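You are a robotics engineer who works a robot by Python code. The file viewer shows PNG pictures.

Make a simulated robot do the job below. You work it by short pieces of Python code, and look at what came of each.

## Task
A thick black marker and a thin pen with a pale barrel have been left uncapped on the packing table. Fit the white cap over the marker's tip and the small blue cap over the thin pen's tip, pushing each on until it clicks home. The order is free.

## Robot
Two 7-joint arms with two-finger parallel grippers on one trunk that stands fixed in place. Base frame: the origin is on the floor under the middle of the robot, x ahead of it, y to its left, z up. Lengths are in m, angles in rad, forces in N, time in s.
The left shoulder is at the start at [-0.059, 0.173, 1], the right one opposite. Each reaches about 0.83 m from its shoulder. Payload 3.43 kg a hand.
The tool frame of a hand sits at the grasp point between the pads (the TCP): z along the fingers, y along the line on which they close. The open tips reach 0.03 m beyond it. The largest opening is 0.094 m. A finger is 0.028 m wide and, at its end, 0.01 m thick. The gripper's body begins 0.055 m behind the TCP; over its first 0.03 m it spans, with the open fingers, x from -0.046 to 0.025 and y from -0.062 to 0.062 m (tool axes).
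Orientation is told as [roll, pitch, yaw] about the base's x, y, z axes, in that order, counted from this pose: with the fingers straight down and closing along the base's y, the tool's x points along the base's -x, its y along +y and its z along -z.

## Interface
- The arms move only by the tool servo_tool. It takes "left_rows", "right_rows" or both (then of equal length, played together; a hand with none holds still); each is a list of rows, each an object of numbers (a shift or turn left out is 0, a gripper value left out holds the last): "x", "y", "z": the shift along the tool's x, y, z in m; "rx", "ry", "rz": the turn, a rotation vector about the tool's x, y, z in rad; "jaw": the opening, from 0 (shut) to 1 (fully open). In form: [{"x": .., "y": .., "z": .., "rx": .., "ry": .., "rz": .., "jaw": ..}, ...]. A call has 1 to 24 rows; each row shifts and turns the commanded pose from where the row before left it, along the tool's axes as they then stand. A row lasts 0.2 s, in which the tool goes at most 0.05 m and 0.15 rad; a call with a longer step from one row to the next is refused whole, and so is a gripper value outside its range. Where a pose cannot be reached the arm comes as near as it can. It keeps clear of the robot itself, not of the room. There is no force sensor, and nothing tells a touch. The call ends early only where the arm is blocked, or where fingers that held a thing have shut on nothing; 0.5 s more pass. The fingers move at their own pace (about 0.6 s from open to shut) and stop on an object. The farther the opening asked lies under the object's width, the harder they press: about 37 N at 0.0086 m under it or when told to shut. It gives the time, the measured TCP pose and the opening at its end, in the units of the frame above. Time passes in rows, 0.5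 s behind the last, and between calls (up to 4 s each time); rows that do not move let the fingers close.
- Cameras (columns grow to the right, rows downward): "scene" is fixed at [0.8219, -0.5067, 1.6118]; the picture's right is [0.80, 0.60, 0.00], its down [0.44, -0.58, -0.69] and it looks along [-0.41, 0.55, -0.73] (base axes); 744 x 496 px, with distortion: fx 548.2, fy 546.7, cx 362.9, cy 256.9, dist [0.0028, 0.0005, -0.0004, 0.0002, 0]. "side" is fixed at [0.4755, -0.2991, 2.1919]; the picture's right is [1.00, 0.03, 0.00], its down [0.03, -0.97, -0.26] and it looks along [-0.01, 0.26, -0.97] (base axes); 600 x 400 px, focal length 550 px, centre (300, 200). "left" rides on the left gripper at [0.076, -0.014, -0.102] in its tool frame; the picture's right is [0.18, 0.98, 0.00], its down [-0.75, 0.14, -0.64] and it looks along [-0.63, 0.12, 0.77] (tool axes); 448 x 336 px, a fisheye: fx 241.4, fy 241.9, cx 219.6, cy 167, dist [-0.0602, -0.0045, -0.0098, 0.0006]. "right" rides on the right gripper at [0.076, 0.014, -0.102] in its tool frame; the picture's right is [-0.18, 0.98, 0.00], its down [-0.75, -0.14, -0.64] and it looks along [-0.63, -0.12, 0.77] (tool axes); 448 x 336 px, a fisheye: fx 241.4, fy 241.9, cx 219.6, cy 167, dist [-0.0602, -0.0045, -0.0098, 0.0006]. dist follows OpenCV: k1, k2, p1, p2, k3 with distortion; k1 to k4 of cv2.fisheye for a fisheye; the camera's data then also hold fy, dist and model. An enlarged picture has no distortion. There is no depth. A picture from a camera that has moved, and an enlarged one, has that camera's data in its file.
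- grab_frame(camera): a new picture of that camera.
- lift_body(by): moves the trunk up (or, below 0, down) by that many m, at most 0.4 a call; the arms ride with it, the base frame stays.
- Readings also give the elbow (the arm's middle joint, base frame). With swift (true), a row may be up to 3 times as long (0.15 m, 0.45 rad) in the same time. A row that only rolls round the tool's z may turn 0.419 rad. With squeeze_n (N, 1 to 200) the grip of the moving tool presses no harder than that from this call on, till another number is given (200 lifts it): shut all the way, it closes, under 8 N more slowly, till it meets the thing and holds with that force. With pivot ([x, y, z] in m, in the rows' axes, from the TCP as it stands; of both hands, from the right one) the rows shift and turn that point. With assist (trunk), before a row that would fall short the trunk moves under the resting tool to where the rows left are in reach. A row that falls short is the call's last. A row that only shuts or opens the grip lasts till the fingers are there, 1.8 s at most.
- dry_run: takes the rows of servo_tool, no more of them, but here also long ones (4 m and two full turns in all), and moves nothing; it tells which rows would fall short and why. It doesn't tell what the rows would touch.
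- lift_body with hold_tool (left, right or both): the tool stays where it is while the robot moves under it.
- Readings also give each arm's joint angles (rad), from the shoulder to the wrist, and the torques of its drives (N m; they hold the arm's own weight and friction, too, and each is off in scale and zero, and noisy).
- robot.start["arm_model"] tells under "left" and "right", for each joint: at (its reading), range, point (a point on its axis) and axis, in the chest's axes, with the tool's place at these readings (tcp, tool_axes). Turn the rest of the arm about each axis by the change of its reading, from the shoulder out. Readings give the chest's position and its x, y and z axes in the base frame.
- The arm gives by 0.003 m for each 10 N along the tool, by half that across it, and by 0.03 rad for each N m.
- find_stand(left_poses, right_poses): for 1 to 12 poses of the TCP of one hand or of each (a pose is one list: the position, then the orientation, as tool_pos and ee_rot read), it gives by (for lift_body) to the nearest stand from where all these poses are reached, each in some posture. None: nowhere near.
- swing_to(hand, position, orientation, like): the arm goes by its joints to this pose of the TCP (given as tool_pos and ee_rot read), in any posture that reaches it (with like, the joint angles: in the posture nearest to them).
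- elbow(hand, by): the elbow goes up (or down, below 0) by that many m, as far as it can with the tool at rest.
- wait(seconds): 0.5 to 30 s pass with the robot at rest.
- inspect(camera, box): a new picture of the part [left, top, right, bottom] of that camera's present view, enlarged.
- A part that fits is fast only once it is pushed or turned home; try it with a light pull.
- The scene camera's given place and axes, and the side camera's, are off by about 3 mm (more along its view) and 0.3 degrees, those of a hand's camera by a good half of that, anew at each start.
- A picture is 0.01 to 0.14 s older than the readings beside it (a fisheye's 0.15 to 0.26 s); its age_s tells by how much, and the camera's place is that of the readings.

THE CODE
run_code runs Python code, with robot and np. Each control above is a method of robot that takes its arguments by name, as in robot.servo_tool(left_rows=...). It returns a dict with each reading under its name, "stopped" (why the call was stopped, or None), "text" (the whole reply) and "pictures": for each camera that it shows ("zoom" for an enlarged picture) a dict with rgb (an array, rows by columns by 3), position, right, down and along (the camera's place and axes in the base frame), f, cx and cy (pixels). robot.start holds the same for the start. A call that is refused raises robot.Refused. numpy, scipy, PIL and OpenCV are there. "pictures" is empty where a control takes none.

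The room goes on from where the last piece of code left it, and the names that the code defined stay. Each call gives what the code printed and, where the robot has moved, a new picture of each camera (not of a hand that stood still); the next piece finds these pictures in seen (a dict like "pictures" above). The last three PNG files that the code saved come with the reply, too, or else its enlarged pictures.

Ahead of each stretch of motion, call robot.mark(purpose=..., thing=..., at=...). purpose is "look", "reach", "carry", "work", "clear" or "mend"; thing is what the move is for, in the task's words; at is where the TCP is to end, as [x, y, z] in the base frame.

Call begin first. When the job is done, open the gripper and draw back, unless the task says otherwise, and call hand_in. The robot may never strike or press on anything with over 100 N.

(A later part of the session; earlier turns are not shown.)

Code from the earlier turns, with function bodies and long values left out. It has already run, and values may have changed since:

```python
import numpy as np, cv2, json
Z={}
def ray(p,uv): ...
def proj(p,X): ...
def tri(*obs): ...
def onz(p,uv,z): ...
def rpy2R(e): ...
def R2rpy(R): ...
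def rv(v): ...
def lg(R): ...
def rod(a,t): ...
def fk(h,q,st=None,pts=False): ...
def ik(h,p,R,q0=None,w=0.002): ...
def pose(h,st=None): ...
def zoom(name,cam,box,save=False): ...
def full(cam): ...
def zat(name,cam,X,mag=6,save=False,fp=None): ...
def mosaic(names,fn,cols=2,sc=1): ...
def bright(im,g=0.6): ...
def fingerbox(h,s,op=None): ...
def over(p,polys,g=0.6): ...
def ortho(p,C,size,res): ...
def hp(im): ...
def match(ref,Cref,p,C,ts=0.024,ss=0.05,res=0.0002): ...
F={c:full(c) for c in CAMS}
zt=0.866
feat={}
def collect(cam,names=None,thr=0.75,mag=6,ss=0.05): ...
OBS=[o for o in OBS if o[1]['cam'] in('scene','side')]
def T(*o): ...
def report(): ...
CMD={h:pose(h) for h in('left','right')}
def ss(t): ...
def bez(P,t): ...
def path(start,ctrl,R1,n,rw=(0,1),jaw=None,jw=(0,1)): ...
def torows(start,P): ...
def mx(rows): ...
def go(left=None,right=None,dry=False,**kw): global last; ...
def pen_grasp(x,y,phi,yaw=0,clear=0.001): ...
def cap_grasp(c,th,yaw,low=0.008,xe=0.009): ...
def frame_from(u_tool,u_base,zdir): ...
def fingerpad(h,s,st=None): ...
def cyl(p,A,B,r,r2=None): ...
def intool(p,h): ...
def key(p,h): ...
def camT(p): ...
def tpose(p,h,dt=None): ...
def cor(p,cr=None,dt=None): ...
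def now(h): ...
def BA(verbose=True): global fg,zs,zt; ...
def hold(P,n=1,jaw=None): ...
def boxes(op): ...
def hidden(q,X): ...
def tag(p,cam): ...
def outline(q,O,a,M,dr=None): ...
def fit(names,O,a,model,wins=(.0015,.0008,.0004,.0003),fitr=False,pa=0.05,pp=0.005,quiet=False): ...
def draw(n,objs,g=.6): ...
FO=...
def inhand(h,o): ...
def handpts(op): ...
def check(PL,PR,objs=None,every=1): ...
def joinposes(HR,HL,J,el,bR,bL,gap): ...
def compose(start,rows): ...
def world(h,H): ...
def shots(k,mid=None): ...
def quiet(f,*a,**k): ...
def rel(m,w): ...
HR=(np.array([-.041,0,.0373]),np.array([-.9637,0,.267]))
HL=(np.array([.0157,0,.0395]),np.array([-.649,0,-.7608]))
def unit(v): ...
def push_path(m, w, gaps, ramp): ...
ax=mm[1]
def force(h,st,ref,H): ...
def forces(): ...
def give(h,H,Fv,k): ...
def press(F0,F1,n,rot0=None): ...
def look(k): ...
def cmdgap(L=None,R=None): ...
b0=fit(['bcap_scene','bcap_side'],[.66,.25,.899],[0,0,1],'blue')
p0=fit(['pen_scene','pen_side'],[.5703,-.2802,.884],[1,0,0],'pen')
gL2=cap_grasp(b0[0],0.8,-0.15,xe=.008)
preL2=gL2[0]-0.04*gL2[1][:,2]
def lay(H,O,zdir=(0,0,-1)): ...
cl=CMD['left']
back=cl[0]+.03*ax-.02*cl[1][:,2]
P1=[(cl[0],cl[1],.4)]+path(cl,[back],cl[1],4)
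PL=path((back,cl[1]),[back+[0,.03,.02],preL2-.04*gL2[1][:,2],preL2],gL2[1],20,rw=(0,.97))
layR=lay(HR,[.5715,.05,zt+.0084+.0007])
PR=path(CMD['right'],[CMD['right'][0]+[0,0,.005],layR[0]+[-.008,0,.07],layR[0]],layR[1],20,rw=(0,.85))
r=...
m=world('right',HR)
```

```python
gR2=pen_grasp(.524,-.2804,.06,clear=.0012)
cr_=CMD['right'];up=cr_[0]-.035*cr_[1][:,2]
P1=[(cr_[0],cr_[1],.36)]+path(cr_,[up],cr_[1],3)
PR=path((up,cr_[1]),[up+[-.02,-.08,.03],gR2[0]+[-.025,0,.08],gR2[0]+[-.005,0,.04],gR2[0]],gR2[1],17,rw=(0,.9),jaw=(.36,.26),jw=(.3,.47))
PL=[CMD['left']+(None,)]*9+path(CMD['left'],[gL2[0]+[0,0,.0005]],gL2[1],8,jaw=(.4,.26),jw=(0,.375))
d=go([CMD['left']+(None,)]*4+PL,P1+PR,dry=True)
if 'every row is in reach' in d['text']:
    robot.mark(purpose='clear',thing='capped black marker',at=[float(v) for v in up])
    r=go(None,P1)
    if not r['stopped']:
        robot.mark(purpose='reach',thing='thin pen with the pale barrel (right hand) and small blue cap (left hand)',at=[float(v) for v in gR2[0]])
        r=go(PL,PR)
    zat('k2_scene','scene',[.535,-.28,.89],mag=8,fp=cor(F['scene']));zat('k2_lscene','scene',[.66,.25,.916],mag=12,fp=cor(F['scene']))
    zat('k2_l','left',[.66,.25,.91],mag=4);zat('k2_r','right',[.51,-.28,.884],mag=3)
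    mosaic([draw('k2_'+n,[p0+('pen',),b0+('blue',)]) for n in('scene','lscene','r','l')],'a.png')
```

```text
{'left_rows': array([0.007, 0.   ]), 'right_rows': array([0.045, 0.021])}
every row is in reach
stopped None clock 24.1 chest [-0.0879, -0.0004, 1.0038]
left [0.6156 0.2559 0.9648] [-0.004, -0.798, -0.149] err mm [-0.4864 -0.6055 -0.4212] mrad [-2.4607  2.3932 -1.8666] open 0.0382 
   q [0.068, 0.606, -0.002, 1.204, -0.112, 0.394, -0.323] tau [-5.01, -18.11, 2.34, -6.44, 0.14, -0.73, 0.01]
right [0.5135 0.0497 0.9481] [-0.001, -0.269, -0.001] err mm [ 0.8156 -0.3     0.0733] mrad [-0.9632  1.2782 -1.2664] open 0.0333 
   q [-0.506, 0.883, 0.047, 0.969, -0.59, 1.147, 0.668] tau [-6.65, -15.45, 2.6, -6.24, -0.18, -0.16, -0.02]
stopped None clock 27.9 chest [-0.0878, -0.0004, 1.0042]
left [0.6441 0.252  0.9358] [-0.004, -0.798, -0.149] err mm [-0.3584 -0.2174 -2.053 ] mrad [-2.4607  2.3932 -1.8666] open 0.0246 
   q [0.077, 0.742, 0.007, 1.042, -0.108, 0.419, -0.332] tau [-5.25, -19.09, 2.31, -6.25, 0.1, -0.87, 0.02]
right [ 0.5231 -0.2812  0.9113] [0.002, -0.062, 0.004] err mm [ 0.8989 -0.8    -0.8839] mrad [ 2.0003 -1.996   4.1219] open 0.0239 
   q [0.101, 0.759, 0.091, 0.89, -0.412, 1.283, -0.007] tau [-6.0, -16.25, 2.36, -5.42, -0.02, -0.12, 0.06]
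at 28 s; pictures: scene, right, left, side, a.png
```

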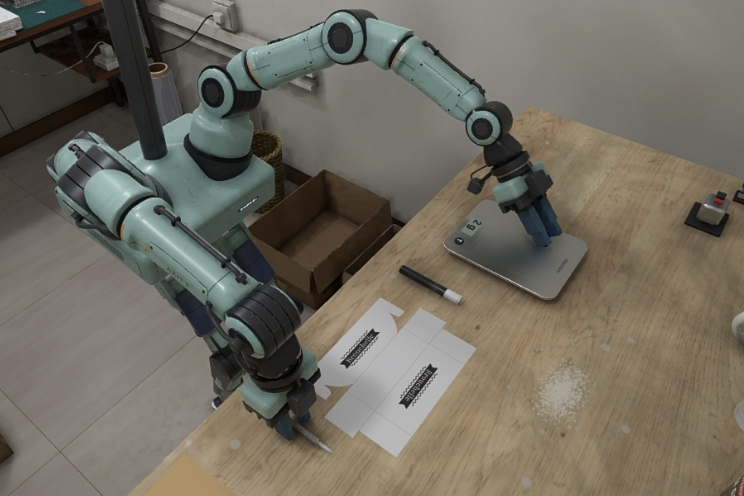

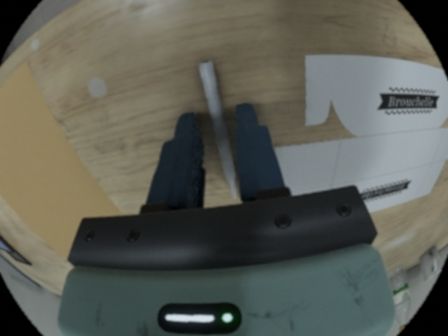

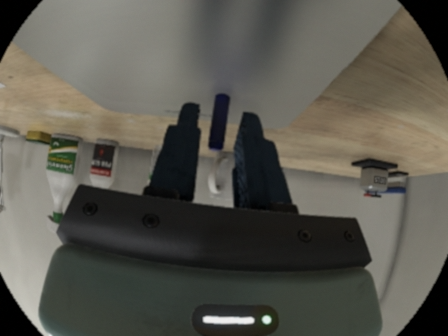

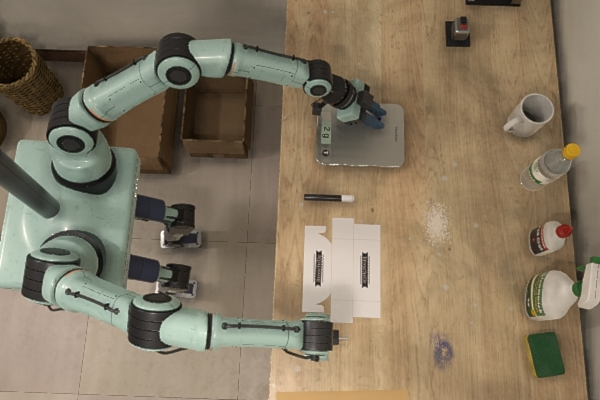

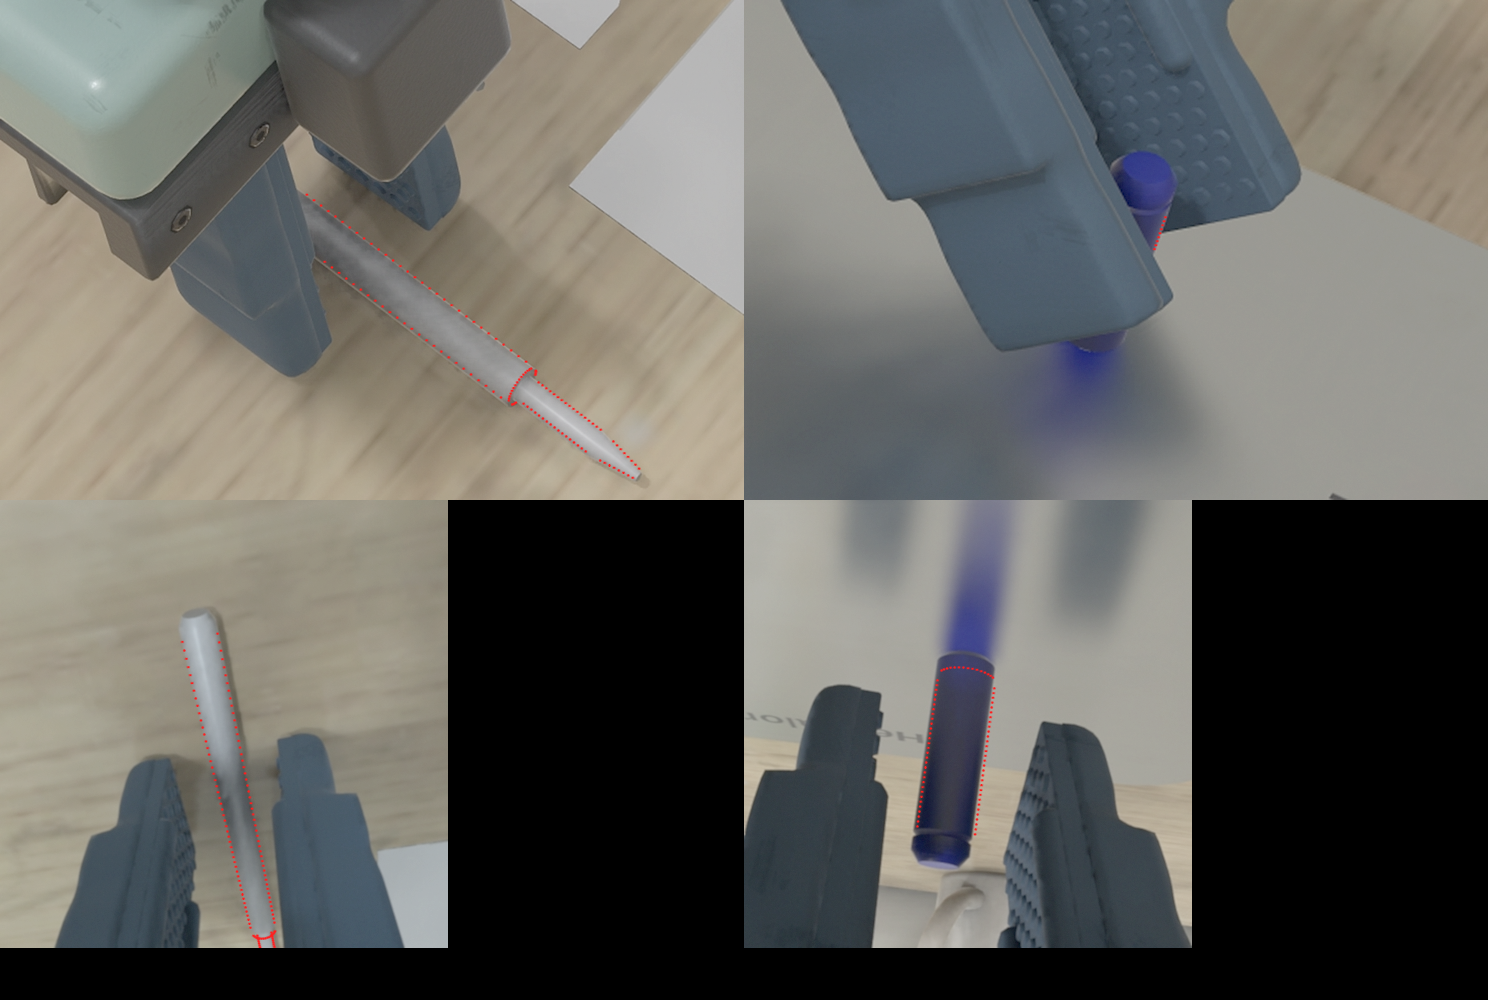

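```python
n0=len(OBS)
for c in('left','right'): quiet(collect,c,ss=0.036,thr=.8)
print([(o[1]['cam'],o[0]) for o in OBS[n0:]])
FO+=[(Z['k2_scene'],'right',-1,-1,.0242,(331,341)),(Z['k2_scene'],'right',1,-1,.0242,(431,231)),(Z['k2_lscene'],'left',-1,-1,.0245,(429,296)),(Z['k2_lscene'],'left',1,-1,.0245,(529,210))]
BA(False)
for h in('left','right'):
    t,R=now(h);print(h,(t-CMD[h][0])*1000,'tip corners',[(t+R@[x,0,.03]) for x in(.014,-.014)])
p0=fit(['pen_scene','pen_side'],[.5703,-.2802,.884],[1,0,0],'pen')
print(inhand('right',p0),inhand('left',b0))
mosaic(['k2_r'],'a.png',1,.3)
```

```text
[('right', 'p8'), ('right', 'l2'), ('right', 'l3')]
zt 0.88 0.00038 zs 0.89837 finger [0.0138 0.0009 0.0297] cost 68.10881315564886
scene [ 2.813   1.1838  0.8045 -3.2054  4.2653  6.1039] rms mm 0.03303506069289373
side [ 2.0332 -1.0431 -1.4373 -1.9024 -3.5181  1.5294] rms mm 0.028568358479187587
left [-2.5278  0.3229  0.2216 -1.8257  0.7121 -1.3958] rms mm 0.11435201374400412
right [ 0.4719  1.8349  0.7778 -1.5736 -1.8724  1.3378] rms mm 0.07976958124597977
left [-0.0743  0.3717 -1.4722] tip corners [array([0.6559, 0.2507, 0.9054]), array([0.6753, 0.2478, 0.9255])]
right [ 0.5435 -0.7175  0.2724] tip corners [array([ 0.5106, -0.2811,  0.8816]), array([ 0.5386, -0.281 ,  0.8834])]
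pen O [ 0.5701 -0.2804  0.8838] a [ 1.      0.0005 -0.0048] dr [-0.0027 -0.0006 -0.2053] [('pen_scene', 162, 0.08), ('pen_side', 160, 0.07)]
(array([-0.0455,  0.0005,  0.0315]), array([-0.9978, -0.0032,  0.0667])) (array([ 0.0158, -0.0002,  0.0378]), array([-0.7153,  0.0003, -0.6989]))
at 28 s; pictures: a.png
```

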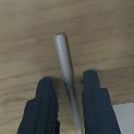

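```python
c=CMD['right'];p_=c[0]+[0,.0005,-.0014]
PR=[(p_,c[1],None),(p_,c[1],None),(p_,c[1],0)];PL=[CMD['left']+(None,)]*2+[CMD['left']+(0,)]
r=go(PL,PR,squeeze_n=35)
zat('k3_scene','scene',[.545,-.28,.89],mag=8,fp=cor(F['scene']));zat('k3_lscene','scene',[.66,.25,.916],mag=12,fp=cor(F['scene']))
zat('k3_l','left',[.66,.25,.91],mag=4);zat('k3_r','right',[.51,-.28,.884],mag=3)
mosaic([draw('k3_'+n,[p0+('pen',),b0+('blue',)]) for n in('scene','lscene','r','l')],'a.png')
```

```text
stopped None clock 28.7 chest [-0.0878, -0.0004, 1.0042]
left [0.644  0.2521 0.9356] [-0.004, -0.798, -0.149] err mm [-0.4584 -0.1174 -2.253 ] mrad [-2.4607  2.3932 -1.8666] open 0.0087 
   q [0.077, 0.742, 0.007, 1.044, -0.108, 0.419, -0.332] tau [-5.51, -19.16, 2.31, -6.5, 0.16, -0.7, 0.04]
right [ 0.5209 -0.2802  0.9112] [0.002, -0.062, 0.004] err mm [-1.3011 -0.3     0.4161] mrad [ 2.0003 -1.996   4.1219] open 0.0059 
   q [0.101, 0.759, 0.091, 0.892, -0.412, 1.279, -0.005] tau [-5.93, -15.93, 2.42, -5.71, 0.07, 0.01, 0.01]
at 29 s; pictures: scene, right, left, side, a.png
```

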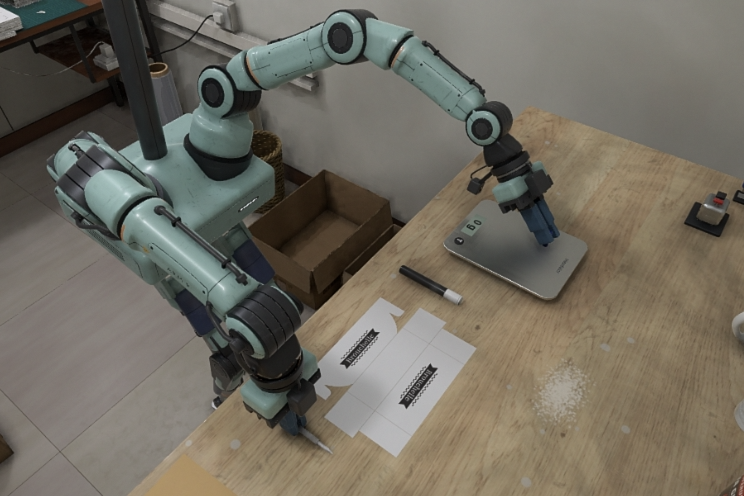

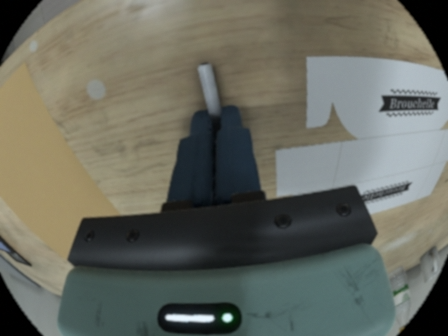

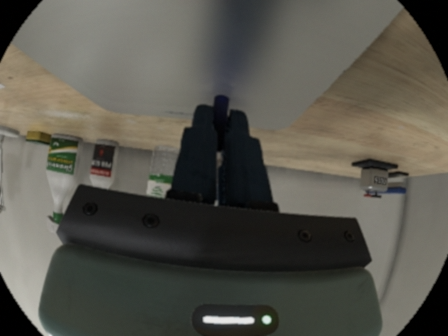

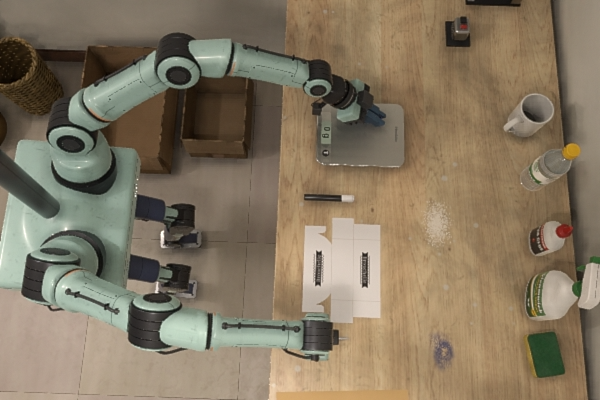

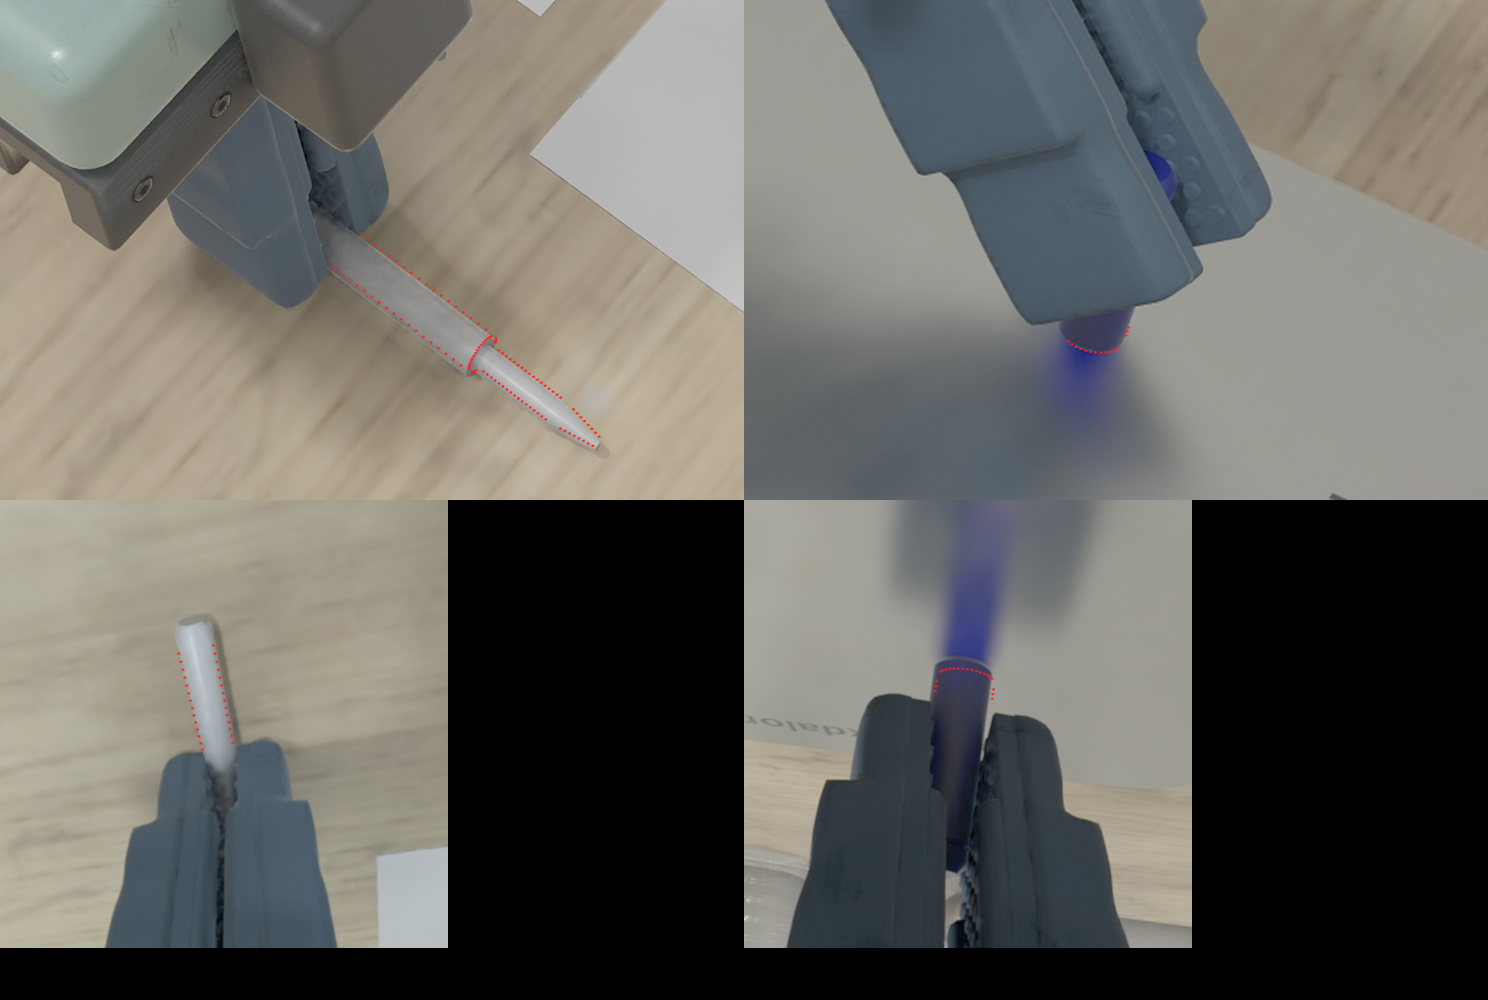

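```python
quiet(collect,'right',ss=0.036,thr=.8)
FO+=[(Z['k3_scene'],'right',-1,-1,.0059,(329,268)),(Z['k3_lscene'],'left',-1,-1,.0087,(459,269)),(Z['k3_lscene'],'left',1,-1,.0087,(499,237))]
BA(False)
p1=(p0[0]+[0,-.0004,0],np.array([1,.002,0]))
print(inhand('right',p1),inhand('left',(b0[0]+[0,0,-.0002],np.array([0,0,1.]))))
HRm,HLm=HR,HL
o,d=inhand('right',p1);HR=(o*[1,0,1],unit(d*[1,0,1]));o,d=inhand('left',(b0[0]+[0,0,-.0002],np.array([0,0,1.])));HL=(o*[1,0,1],unit(d*[1,0,1]))
jR,jL,ax=joinposes(HR,HL,[0.535,-0.01,0.98],0.2,1.1,0.7,0.034)
PR=path(CMD['right'],[CMD['right'][0]+[-.015,0,.08],jR[0]+[0,-.06,0],jR[0]],jR[1],21,rw=(.08,1))
PL=path(CMD['left'],[CMD['left'][0]+[-.01,0,.07],jL[0]+ax*.06,jL[0]],jL[1],21,rw=(.08,.95))
check(PL,PR,{'right':HR+(-.09,.026),'left':HL+(0,.034)},every=2);go(PL,PR,dry=True)
check([(jL[0]-.034*ax,jL[1],None)],[jR+(None,)])
mosaic(['k3_r'],'a.png',1,.3)
```

```text
zt 0.88013 0.00037 zs 0.89842 finger [0.0137 0.0008 0.0297] cost 77.87814808972854
scene [ 2.3732  1.8152  0.6316 -3.6501  4.3043  5.8182] rms mm 0.029941359985346014
side [ 1.6098 -0.305  -2.3295 -2.2235 -3.6972  1.1286] rms mm 0.028509139359422293
left [-2.61    0.3749  0.278  -1.6204  0.8708 -1.237 ] rms mm 0.11470563658608803
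right [ 0.3248  1.8817  0.9182 -1.1472 -1.609   1.7383] rms mm 0.07829820570351319
(array([-0.0463, -0.0001,  0.03  ]), array([-0.9981, -0.0013,  0.0618])) (array([ 0.0156, -0.0002,  0.0379]), array([-0.716 , -0.0028, -0.6981]))
0 gap 0.432  l zmin 0.902 q [ 0.08  0.73  0.    1.05 -0.11  0.42 -0.33] r zmin 0.881 q [ 0.1   0.75  0.09  0.9  -0.41  1.28  0.  ]
2 gap 0.429  l zmin 0.911 q [ 0.07  0.72  0.    1.05 -0.1   0.44 -0.31] r zmin 0.891 q [ 0.09  0.73  0.09  0.91 -0.42  1.29 -0.01]
4 gap 0.412  l zmin 0.926 q [ 0.06  0.69 -0.    1.04 -0.06  0.51 -0.24] r zmin 0.908 q [ 0.08  0.67  0.11  0.97 -0.44  1.26 -0.08]
6 gap 0.377  l zmin 0.943 q [ 0.03  0.64 -0.01  1.07  0.    0.58 -0.1 ] r zmin 0.925 q [ 0.06  0.61  0.14  1.07 -0.47  1.2  -0.17]
8 gap 0.324  l zmin 0.956 q [ 0.    0.58 -0.01  1.15  0.08  0.62  0.07] r zmin 0.939 q [ 0.03  0.55  0.18  1.17 -0.52  1.12 -0.28]
10 gap 0.250  l zmin 0.966 q [-0.03  0.51 -0.    1.27  0.18  0.62  0.24] r zmin 0.949 q [-0.    0.52  0.23  1.25 -0.57  1.03 -0.4 ]
12 gap 0.178  l zmin 0.973 q [-0.04  0.45  0.02  1.4   0.3   0.58  0.39] r zmin 0.954 q [-0.03  0.5   0.28  1.32 -0.61  0.94 -0.53]
14 gap 0.106  l zmin 0.975 q [-0.04  0.42  0.07  1.5   0.43  0.52  0.49] r zmin 0.956 q [-0.04  0.51  0.33  1.36 -0.65  0.86 -0.67]
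16 gap 0.051  l zmin 0.972 q [-0.03  0.42  0.12  1.56  0.55  0.46  0.54] r zmin 0.956 q [-0.03  0.52  0.38  1.39 -0.67  0.81 -0.81]
18 gap 0.018  l zmin 0.970 q [-0.01  0.42  0.15  1.59  0.62  0.42  0.56] r zmin 0.957 q [-0.02  0.53  0.42  1.4  -0.67  0.77 -0.91]
20 gap 0.008  l zmin 0.969 q [-0.01  0.43  0.16  1.6   0.63  0.41  0.56] r zmin 0.957 q [-0.01  0.53  0.43  1.41 -0.68  0.76 -0.95]
{'left_rows': array([0.022, 0.129]), 'right_rows': array([0.021, 0.123])}
every row is in reach
0 gap 0.037  l zmin 0.962 q [-0.09  0.46  0.14  1.6   0.62  0.35  0.61] r zmin 0.957 q [ 0.02  0.54  0.48  1.41 -0.71  0.77 -0.93]
at 29 s; pictures: scene, side, a.png
```

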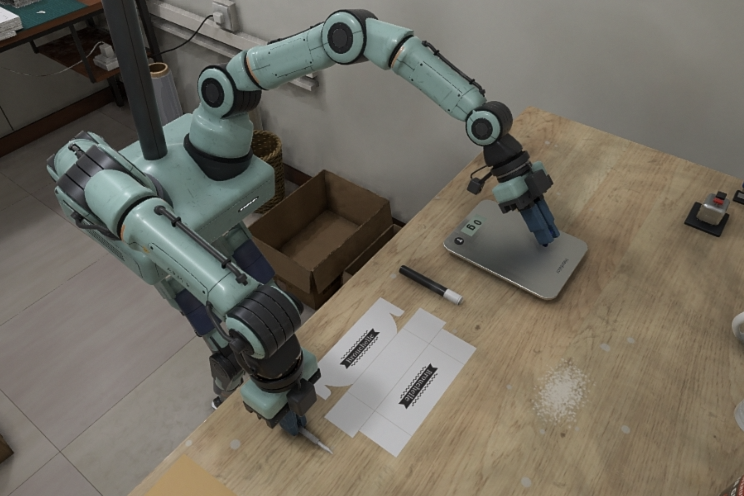

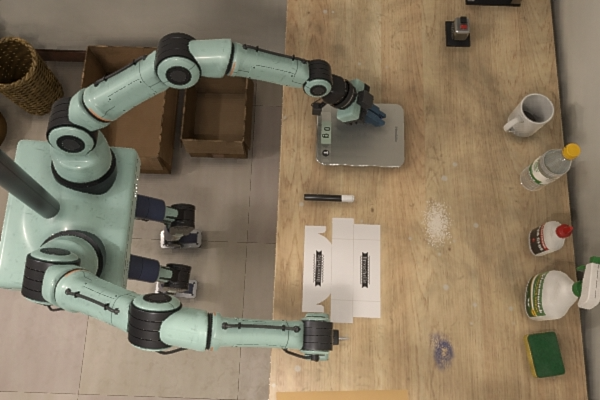

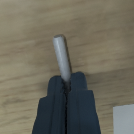

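```python
jR,jL,ax=joinposes(HR,HL,[0.535,0.035,0.98],0.2,1.1,0.7,0.034)
PR=path(CMD['right'],[CMD['right'][0]+[-.015,0,.08],jR[0]+[0,-.06,0],jR[0]],jR[1],21,rw=(.08,1))
PL=path(CMD['left'],[CMD['left'][0]+[-.01,0,.07],jL[0]+ax*.06,jL[0]],jL[1],21,rw=(.08,.95))
d=go(PL,PR,dry=True)
if 'every row is in reach' in d['text']:
    robot.mark(purpose='carry',thing='small blue cap to the tip of the thin pen',at=[float(v) for v in jL[0]])
    r=go(PL,PR);FREEREF=r
    m,w=shots('n1');zat('n1_scene2','scene',w[0]-.008*ax,mag=16,fp=cor(F['scene']));zat('n1_side2','side',w[0]-.008*ax,mag=16,fp=cor(F['side']));zat('n1_l2','left',w[0]-.014*ax,mag=5)
    mosaic([draw('n1_'+n,[m+('pen',),w+('blue',)],g=.8) for n in('scene','side','l','r')],'a.png')
```

```text
{'left_rows': array([0.018, 0.129]), 'right_rows': array([0.025, 0.123])}
every row is in reach
stopped stopped in row 10 (right hand): the held thing left the tool; the commanded pose is now the measured one clock 31.1 chest [-0.0876, -0.0005, 1.0042]
left [0.5964 0.2174 0.9932] [-0.536, -0.516, 0.443] err mm [ 73.9258 114.2386 -11.1673] mrad [ 821.8743 -364.4782 -451.8225] open 0.0087 
   q [0.04, 0.581, 0.009, 1.131, 0.096, 0.651, 0.042] tau [-4.66, -17.38, 2.72, -6.49, 0.42, -0.5, -0.01]
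right [ 0.5159 -0.2038  0.9748] [-0.111, -0.203, 0.503] err mm [  -6.6362 -186.8847  -19.1647] mrad [ 142.5258  356.9679 -999.3792] open 0.0002 
   q [-0.014, 0.559, 0.169, 1.171, -0.524, 1.119, -0.253] tau [-5.11, -14.93, 3.3, -5.76, 0.04, -0.25, 0.0]
clock: 31.1
left_tool_pos: [0.5964, 0.2174, 0.9932]
left_ee_rot: [-0.536, -0.516, 0.443]
left_opening: 0.0087
left_joint angles: [0.04, 0.581, 0.009, 1.131, 0.096, 0.651, 0.042]
left_joint torques: [-4.66, -17.38, 2.72, -6.49, 0.42, -0.5, -0.01]
left_elbow: [0.1777, 0.2681, 1.199]
right_tool_pos: [0.5159, -0.2038, 0.9748]
right_ee_rot: [-0.111, -0.203, 0.503]
right_opening: 0.0002
right_joint angles: [-0.014, 0.559, 0.169, 1.171, -0.524, 1.119, -0.253]
right_joint torques: [-5.11, -14.93, 3.3, -5.76, 0.04, -0.25, 0.0]
right_elbow: [0.1773, -0.2498, 1.2115]
left joints allow a turn about the tool's z of: [3.491, -3.316]
right joints allow a turn about the tool's z of: [4.014, -2.967]
trunk travel left (down, up): [-0.277, 0.058]
chest position: [-0.0876, -0.0005, 1.0042]
chest axes: [[0.9893, 0.0, -0.1456], [0.0, 1.0, 0.0001], [0.1456, -0.0001, 0.9893]]
stopped in row 10 (right hand): the held thing left the tool; the commanded pose is now the measured one
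at 31 s; pictures: scene, right, left, side, a.png
```

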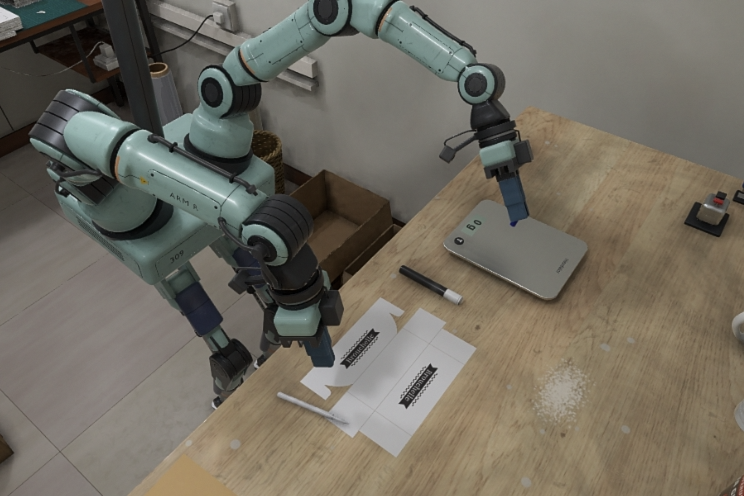

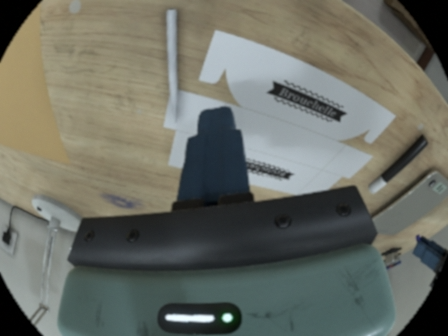

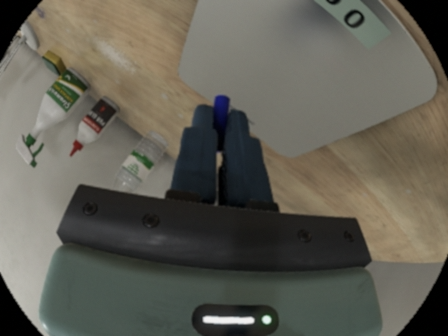

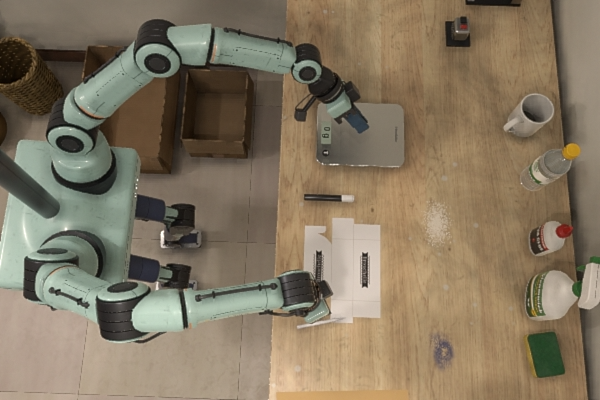

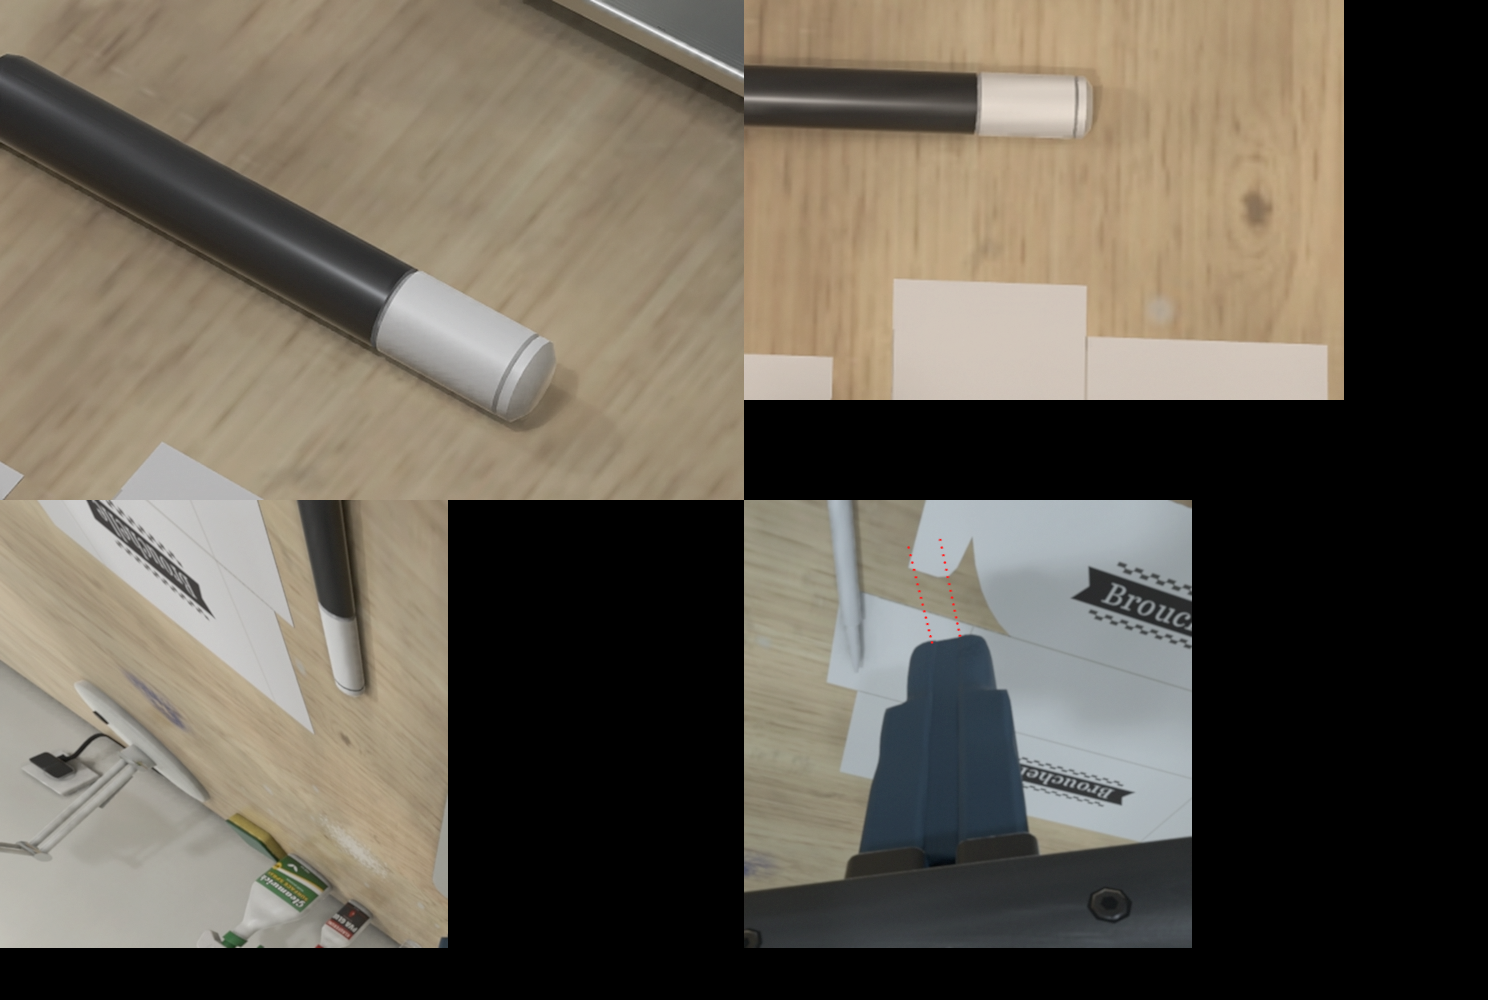

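```python
fs=cor(full('scene'))
rear=onz(fs,(278,394.5),zt+.0036);tip=onz(fs,(346,422.5),zt+.0036);d_=unit(tip-rear);print(rear,tip)
zat('q_scene','scene',(rear+tip)/2,mag=7.5,fp=fs);zat('q_side','side',(rear+tip)/2,mag=9,fp=cor(F['side']));zat('q_r','right',(rear+tip)/2-.01*d_,mag=3)
p2=fit(['q_scene','q_side'],rear+.09*d_,d_,'pen',wins=(.003,.002,.001,.0005,.0003))
t,R=now('right');zat('q_tip','scene',t+R@[0,0,.025],mag=20,fp=fs)
w=world('left',HL);zat('q_cap','scene',w[0],mag=20,fp=fs)
mosaic([draw('q_'+n,[p2+('pen',)]) for n in('scene','side','r')]+[bright(Z['q_tip']['rgb'],.5)],'a.png')
mosaic([draw('q_cap',[w+('blue',)]),cv2.resize(bright(Z['k2_l']['rgb'],.45)[160:340,60:330],None,fx=2.75,fy=2.75,interpolation=cv2.INTER_CUBIC)],'b.png')
yaw=np.arctan2(p2[1][1],p2[1][0]);print(yaw)
for s in(.065,.06,.055,.05,.045):
    c=p2[0]-s*p2[1]
    print(s,c,[(phi,robot.find_stand(right_poses=[(lambda g,u:list(g[0]+[-.2*u,0,u])+list(R2rpy(g[1])))(pen_grasp(c[0],c[1],phi,yaw,clear=-.001),u) for u in(0,.03)])['by']) for phi in(0,.02)])
```

```text
[ 0.4746 -0.2603  0.8837] [ 0.5822 -0.2342  0.8837]
pen O [ 0.561  -0.2386  0.8823] a [ 0.9723  0.2335 -0.0136] dr [0.2462 0.2773 0.1791] [('q_scene', 163, 0.01), ('q_side', 93, 0.07)]
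0.23570636200600026
0.065 [ 0.4978 -0.2537  0.8832] [(0, 0.0), (0.02, 0.0)]
0.06 [ 0.5026 -0.2526  0.8831] [(0, 0.0), (0.02, 0.0)]
0.055 [ 0.5075 -0.2514  0.883 ] [(0, 0.0), (0.02, 0.0)]
0.05 [ 0.5124 -0.2502  0.8829] [(0, 0.0), (0.02, 0.0)]
0.045 [ 0.5172 -0.2491  0.8829] [(0, 0.0), (0.02, 0.0)]
at 31 s; pictures: scene, side, a.png, b.png
```

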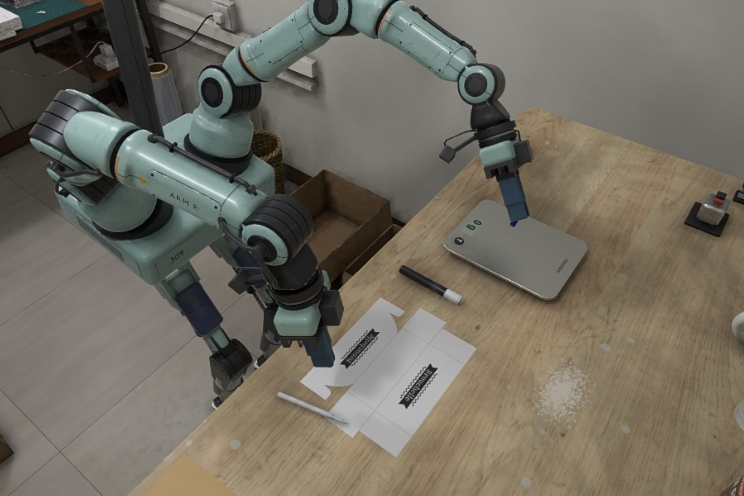

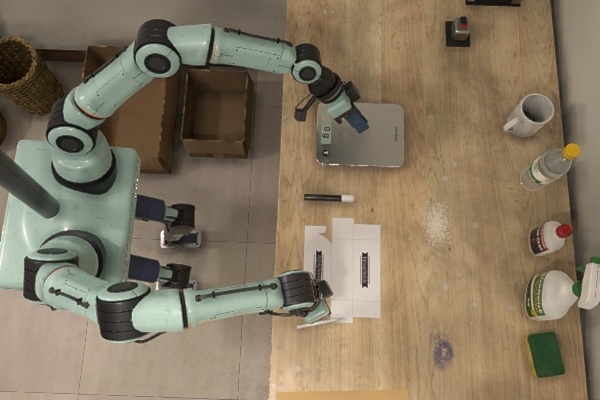

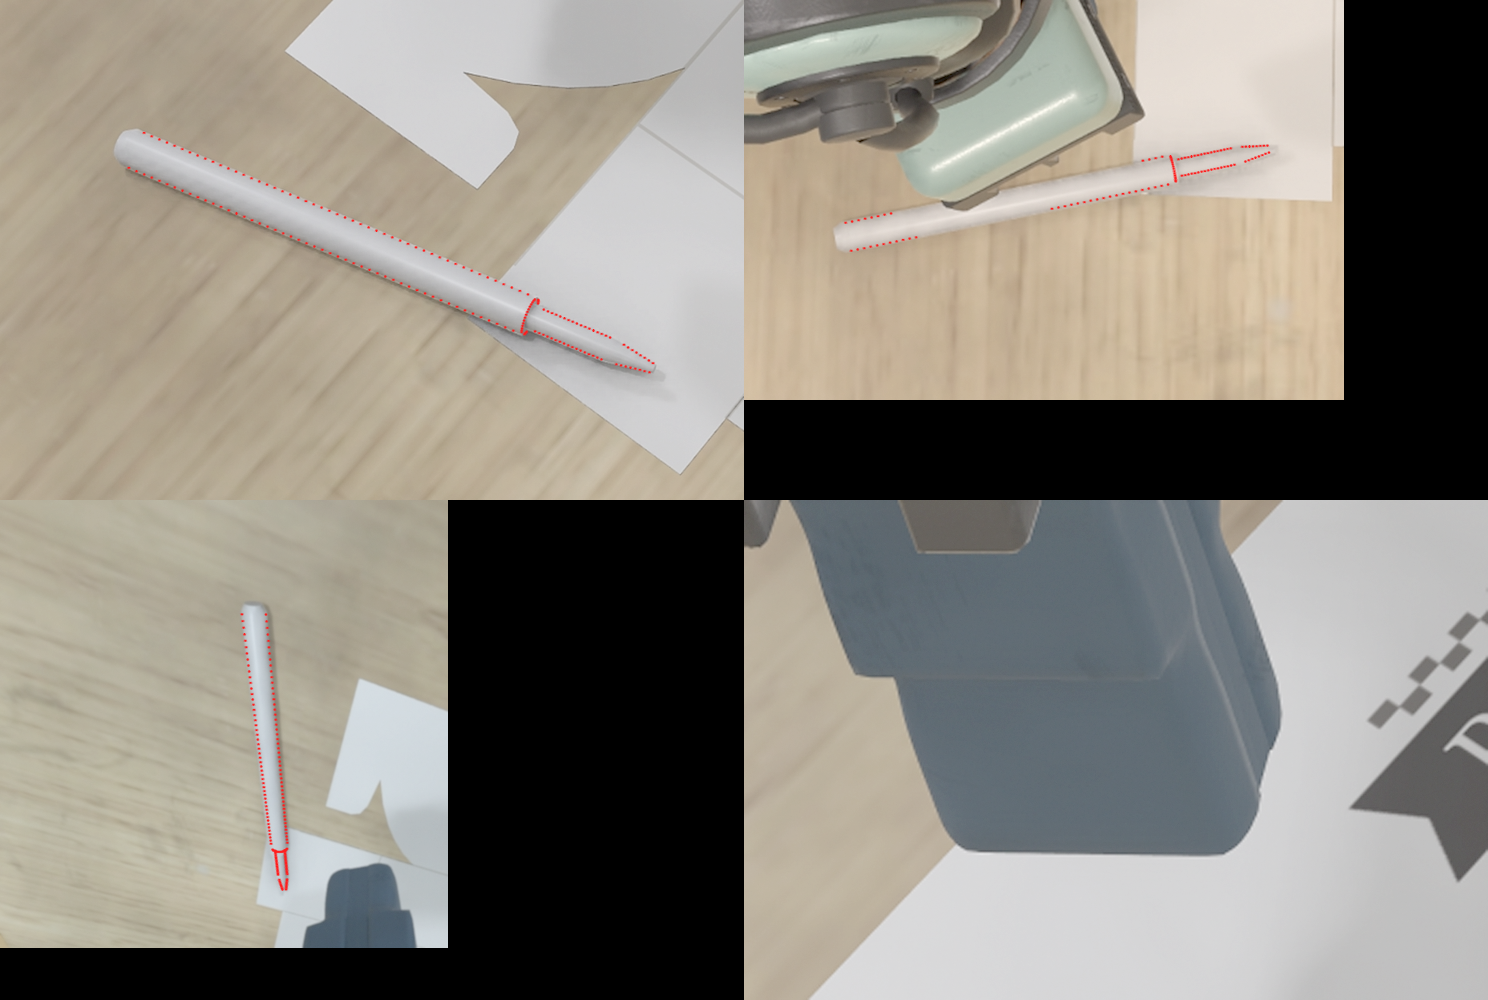

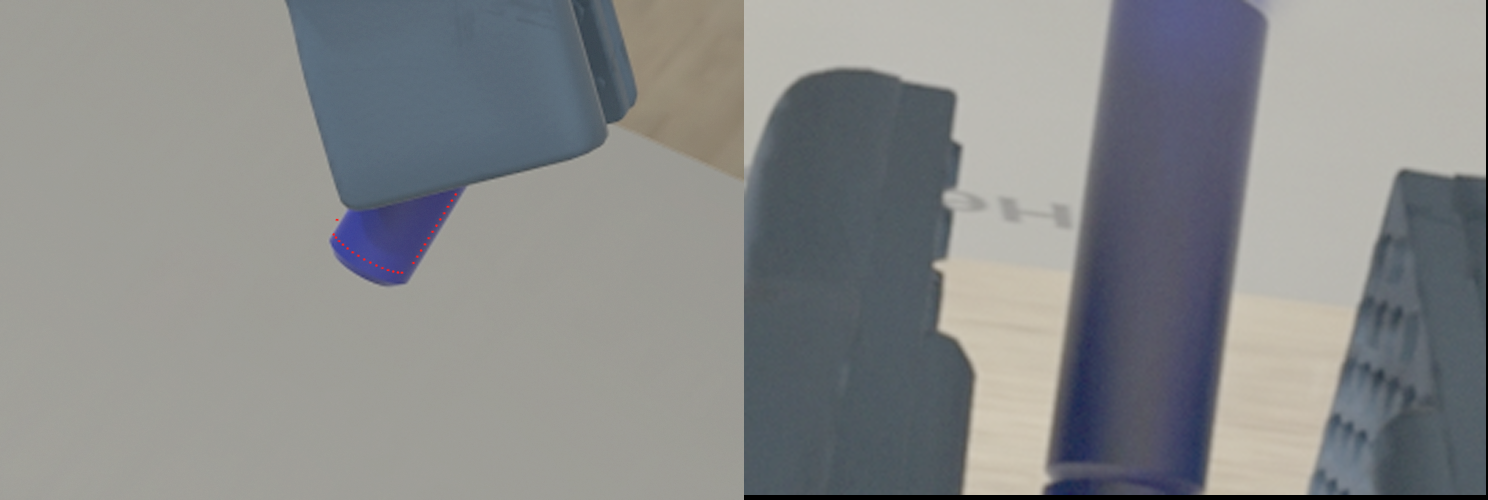

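```python
n0=len(OBS)
nm=[n for n in feat if n not in('p5','p6','sd')]
for c in('left','right'): quiet(collect,c,names=nm,ss=0.036,thr=.8)
print([(o[1]['cam'],o[0]) for o in OBS[n0:]])
quiet(BA,False)
for h in('left','right'): CMD[h]=now(h);print(h,(now(h)[0]-pose(h)[0])*1000)
p2=fit(['q_scene','q_side','q_r'],*p2,'pen')
qs=cor(Z['q_side']);A_=onz(qs,(91,238),zt+.0036);B_=onz(qs,(534,148.5),zt+.0036);print(A_,B_)
yaw=np.arctan2(p2[1][1],p2[1][0]);c=p2[0]-.047*p2[1];print(yaw,c,zt)
gR3=pen_grasp(c[0],c[1],0,yaw,clear=-.0010)
PR=path(CMD['right'],[gR3[0]+[-.006,0,.06],gR3[0]+[0,0,.02],gR3[0]],gR3[1],11,rw=(0,.65),jaw=(0,.24),jw=(0,.27))
d=go(None,PR,dry=True)
if 'every row is in reach' in d['text']:
    robot.mark(purpose='mend',thing='thin pen that slipped out: pick it up again',at=[float(v) for v in gR3[0]])
    r=go(None,PR,squeeze_n=200)
    zat('r1_scene','scene',c+.015*p2[1],mag=9,fp=cor(F['scene']));zat('r1_r','right',c-.015*p2[1],mag=4)
    mosaic([draw('r1_'+n,[p2+('pen',)]) for n in('scene','r')],'a.png')
```

```text
[('left', 'salt'), ('right', 'p1'), ('right', 'p2'), ('right', 'p4'), ('right', 'p7'), ('right', 'p8'), ('right', 'l1'), ('right', 'l2'), ('right', 'l3'), ('right', 'd1')]
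left [1.0872 0.3498 0.4775]
right [-0.8267  0.0416  0.5216]
pen O [ 0.5617 -0.2391  0.884 ] a [0.9743 0.2253 0.0067] dr [0.1864 0.2907 0.0014] [('q_scene', 163, 0.05), ('q_side', 72, 0.08), ('q_r', 122, 0.12)]
[ 0.474  -0.259   0.8838] [ 0.5882 -0.2324  0.8838]
0.22728930879645817 [ 0.5159 -0.2497  0.8837] 0.8802311519126653
{'right_rows': array([0.012, 0.073])}
every row is in reach
stopped None clock 33.7 chest [-0.088, -0.0003, 1.0042]
left [0.5963 0.2175 0.9934] [-0.536, -0.516, 0.443] err mm [-1.1872 -0.2498 -0.2775] mrad [ 0.6876  0.1708 -0.7445] open 0.0087 
   q [0.04, 0.583, 0.009, 1.129, 0.096, 0.651, 0.04] tau [-4.9, -17.95, 2.42, -6.05, 0.41, -0.58, 0.01]
right [ 0.5148 -0.2495  0.9093] [0.0, -0.003, 0.229] err mm [-1.1     0.1996  0.0688] mrad [ 0.6785 -2.9223  1.7107] open 0.023 
   q [0.056, 0.777, 0.108, 0.897, -0.438, 1.339, -0.164] tau [-5.15, -15.42, 2.34, -4.86, 0.06, 0.22, 0.03]
at 34 s; pictures: scene, right, side, a.png
```

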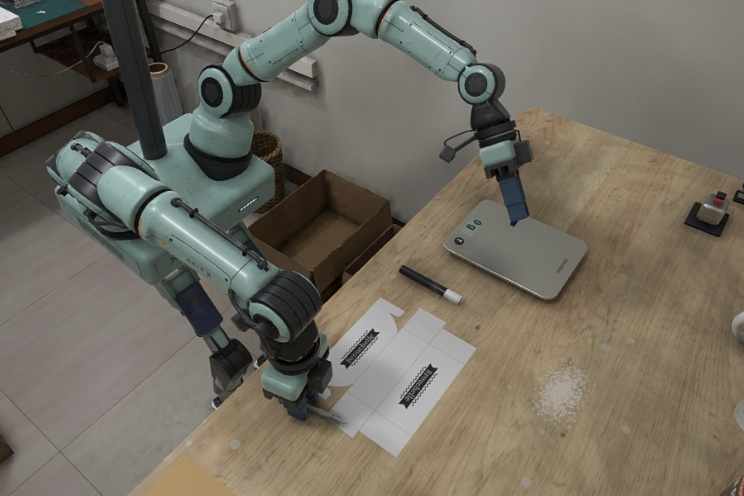

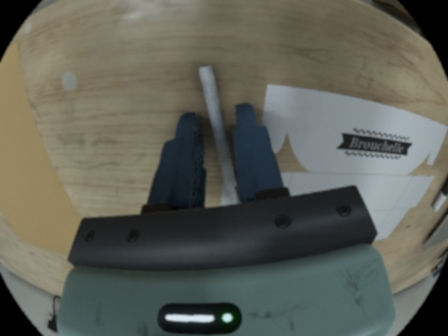

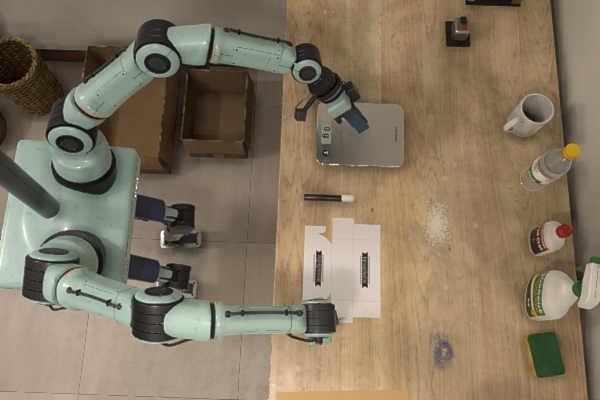

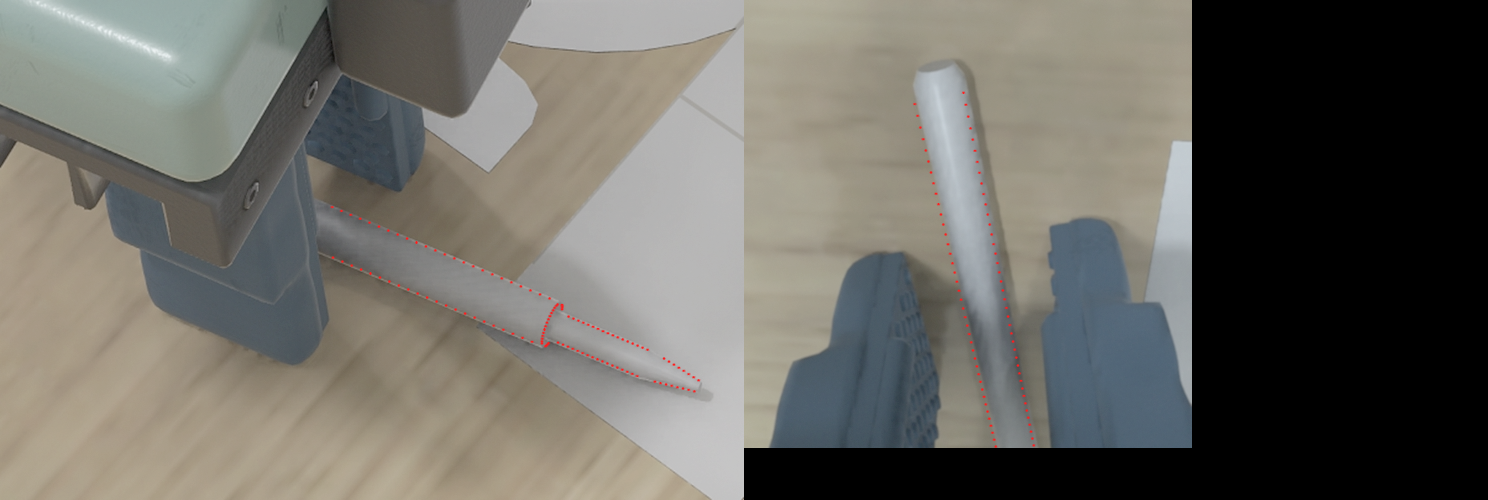

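```python
c_=CMD['right']
r=go(None,[c_+(0.0031/0.094,),c_+(None,)])
zat('r2_scene','scene',c+.015*p2[1],mag=9,fp=cor(F['scene']));zat('r2_r','right',c-.015*p2[1],mag=4)
mosaic([draw('r2_'+n,[p2+('pen',)]) for n in('scene','r')],'a.png')
```

```text
stopped None clock 34.5 chest [-0.088, -0.0002, 1.0041]
left [0.5962 0.2176 0.9933] [-0.536, -0.516, 0.443] err mm [-1.2872 -0.1498 -0.3775] mrad [ 0.6876  0.1708 -0.7445] open 0.0087 
   q [0.04, 0.583, 0.009, 1.129, 0.096, 0.651, 0.04] tau [-5.03, -17.87, 2.5, -6.4, 0.38, -0.59, 0.06]
right [ 0.515  -0.2494  0.9092] [0.001, -0.003, 0.229] err mm [-0.9     0.2996 -0.0312] mrad [ 1.6526 -2.6961  1.7122] open 0.0064 
   q [0.056, 0.778, 0.108, 0.892, -0.436, 1.342, -0.166] tau [-4.71, -15.27, 2.22, -5.59, -0.18, -0.03, -0.02]
at 35 s; pictures: scene, right, side, a.png
```

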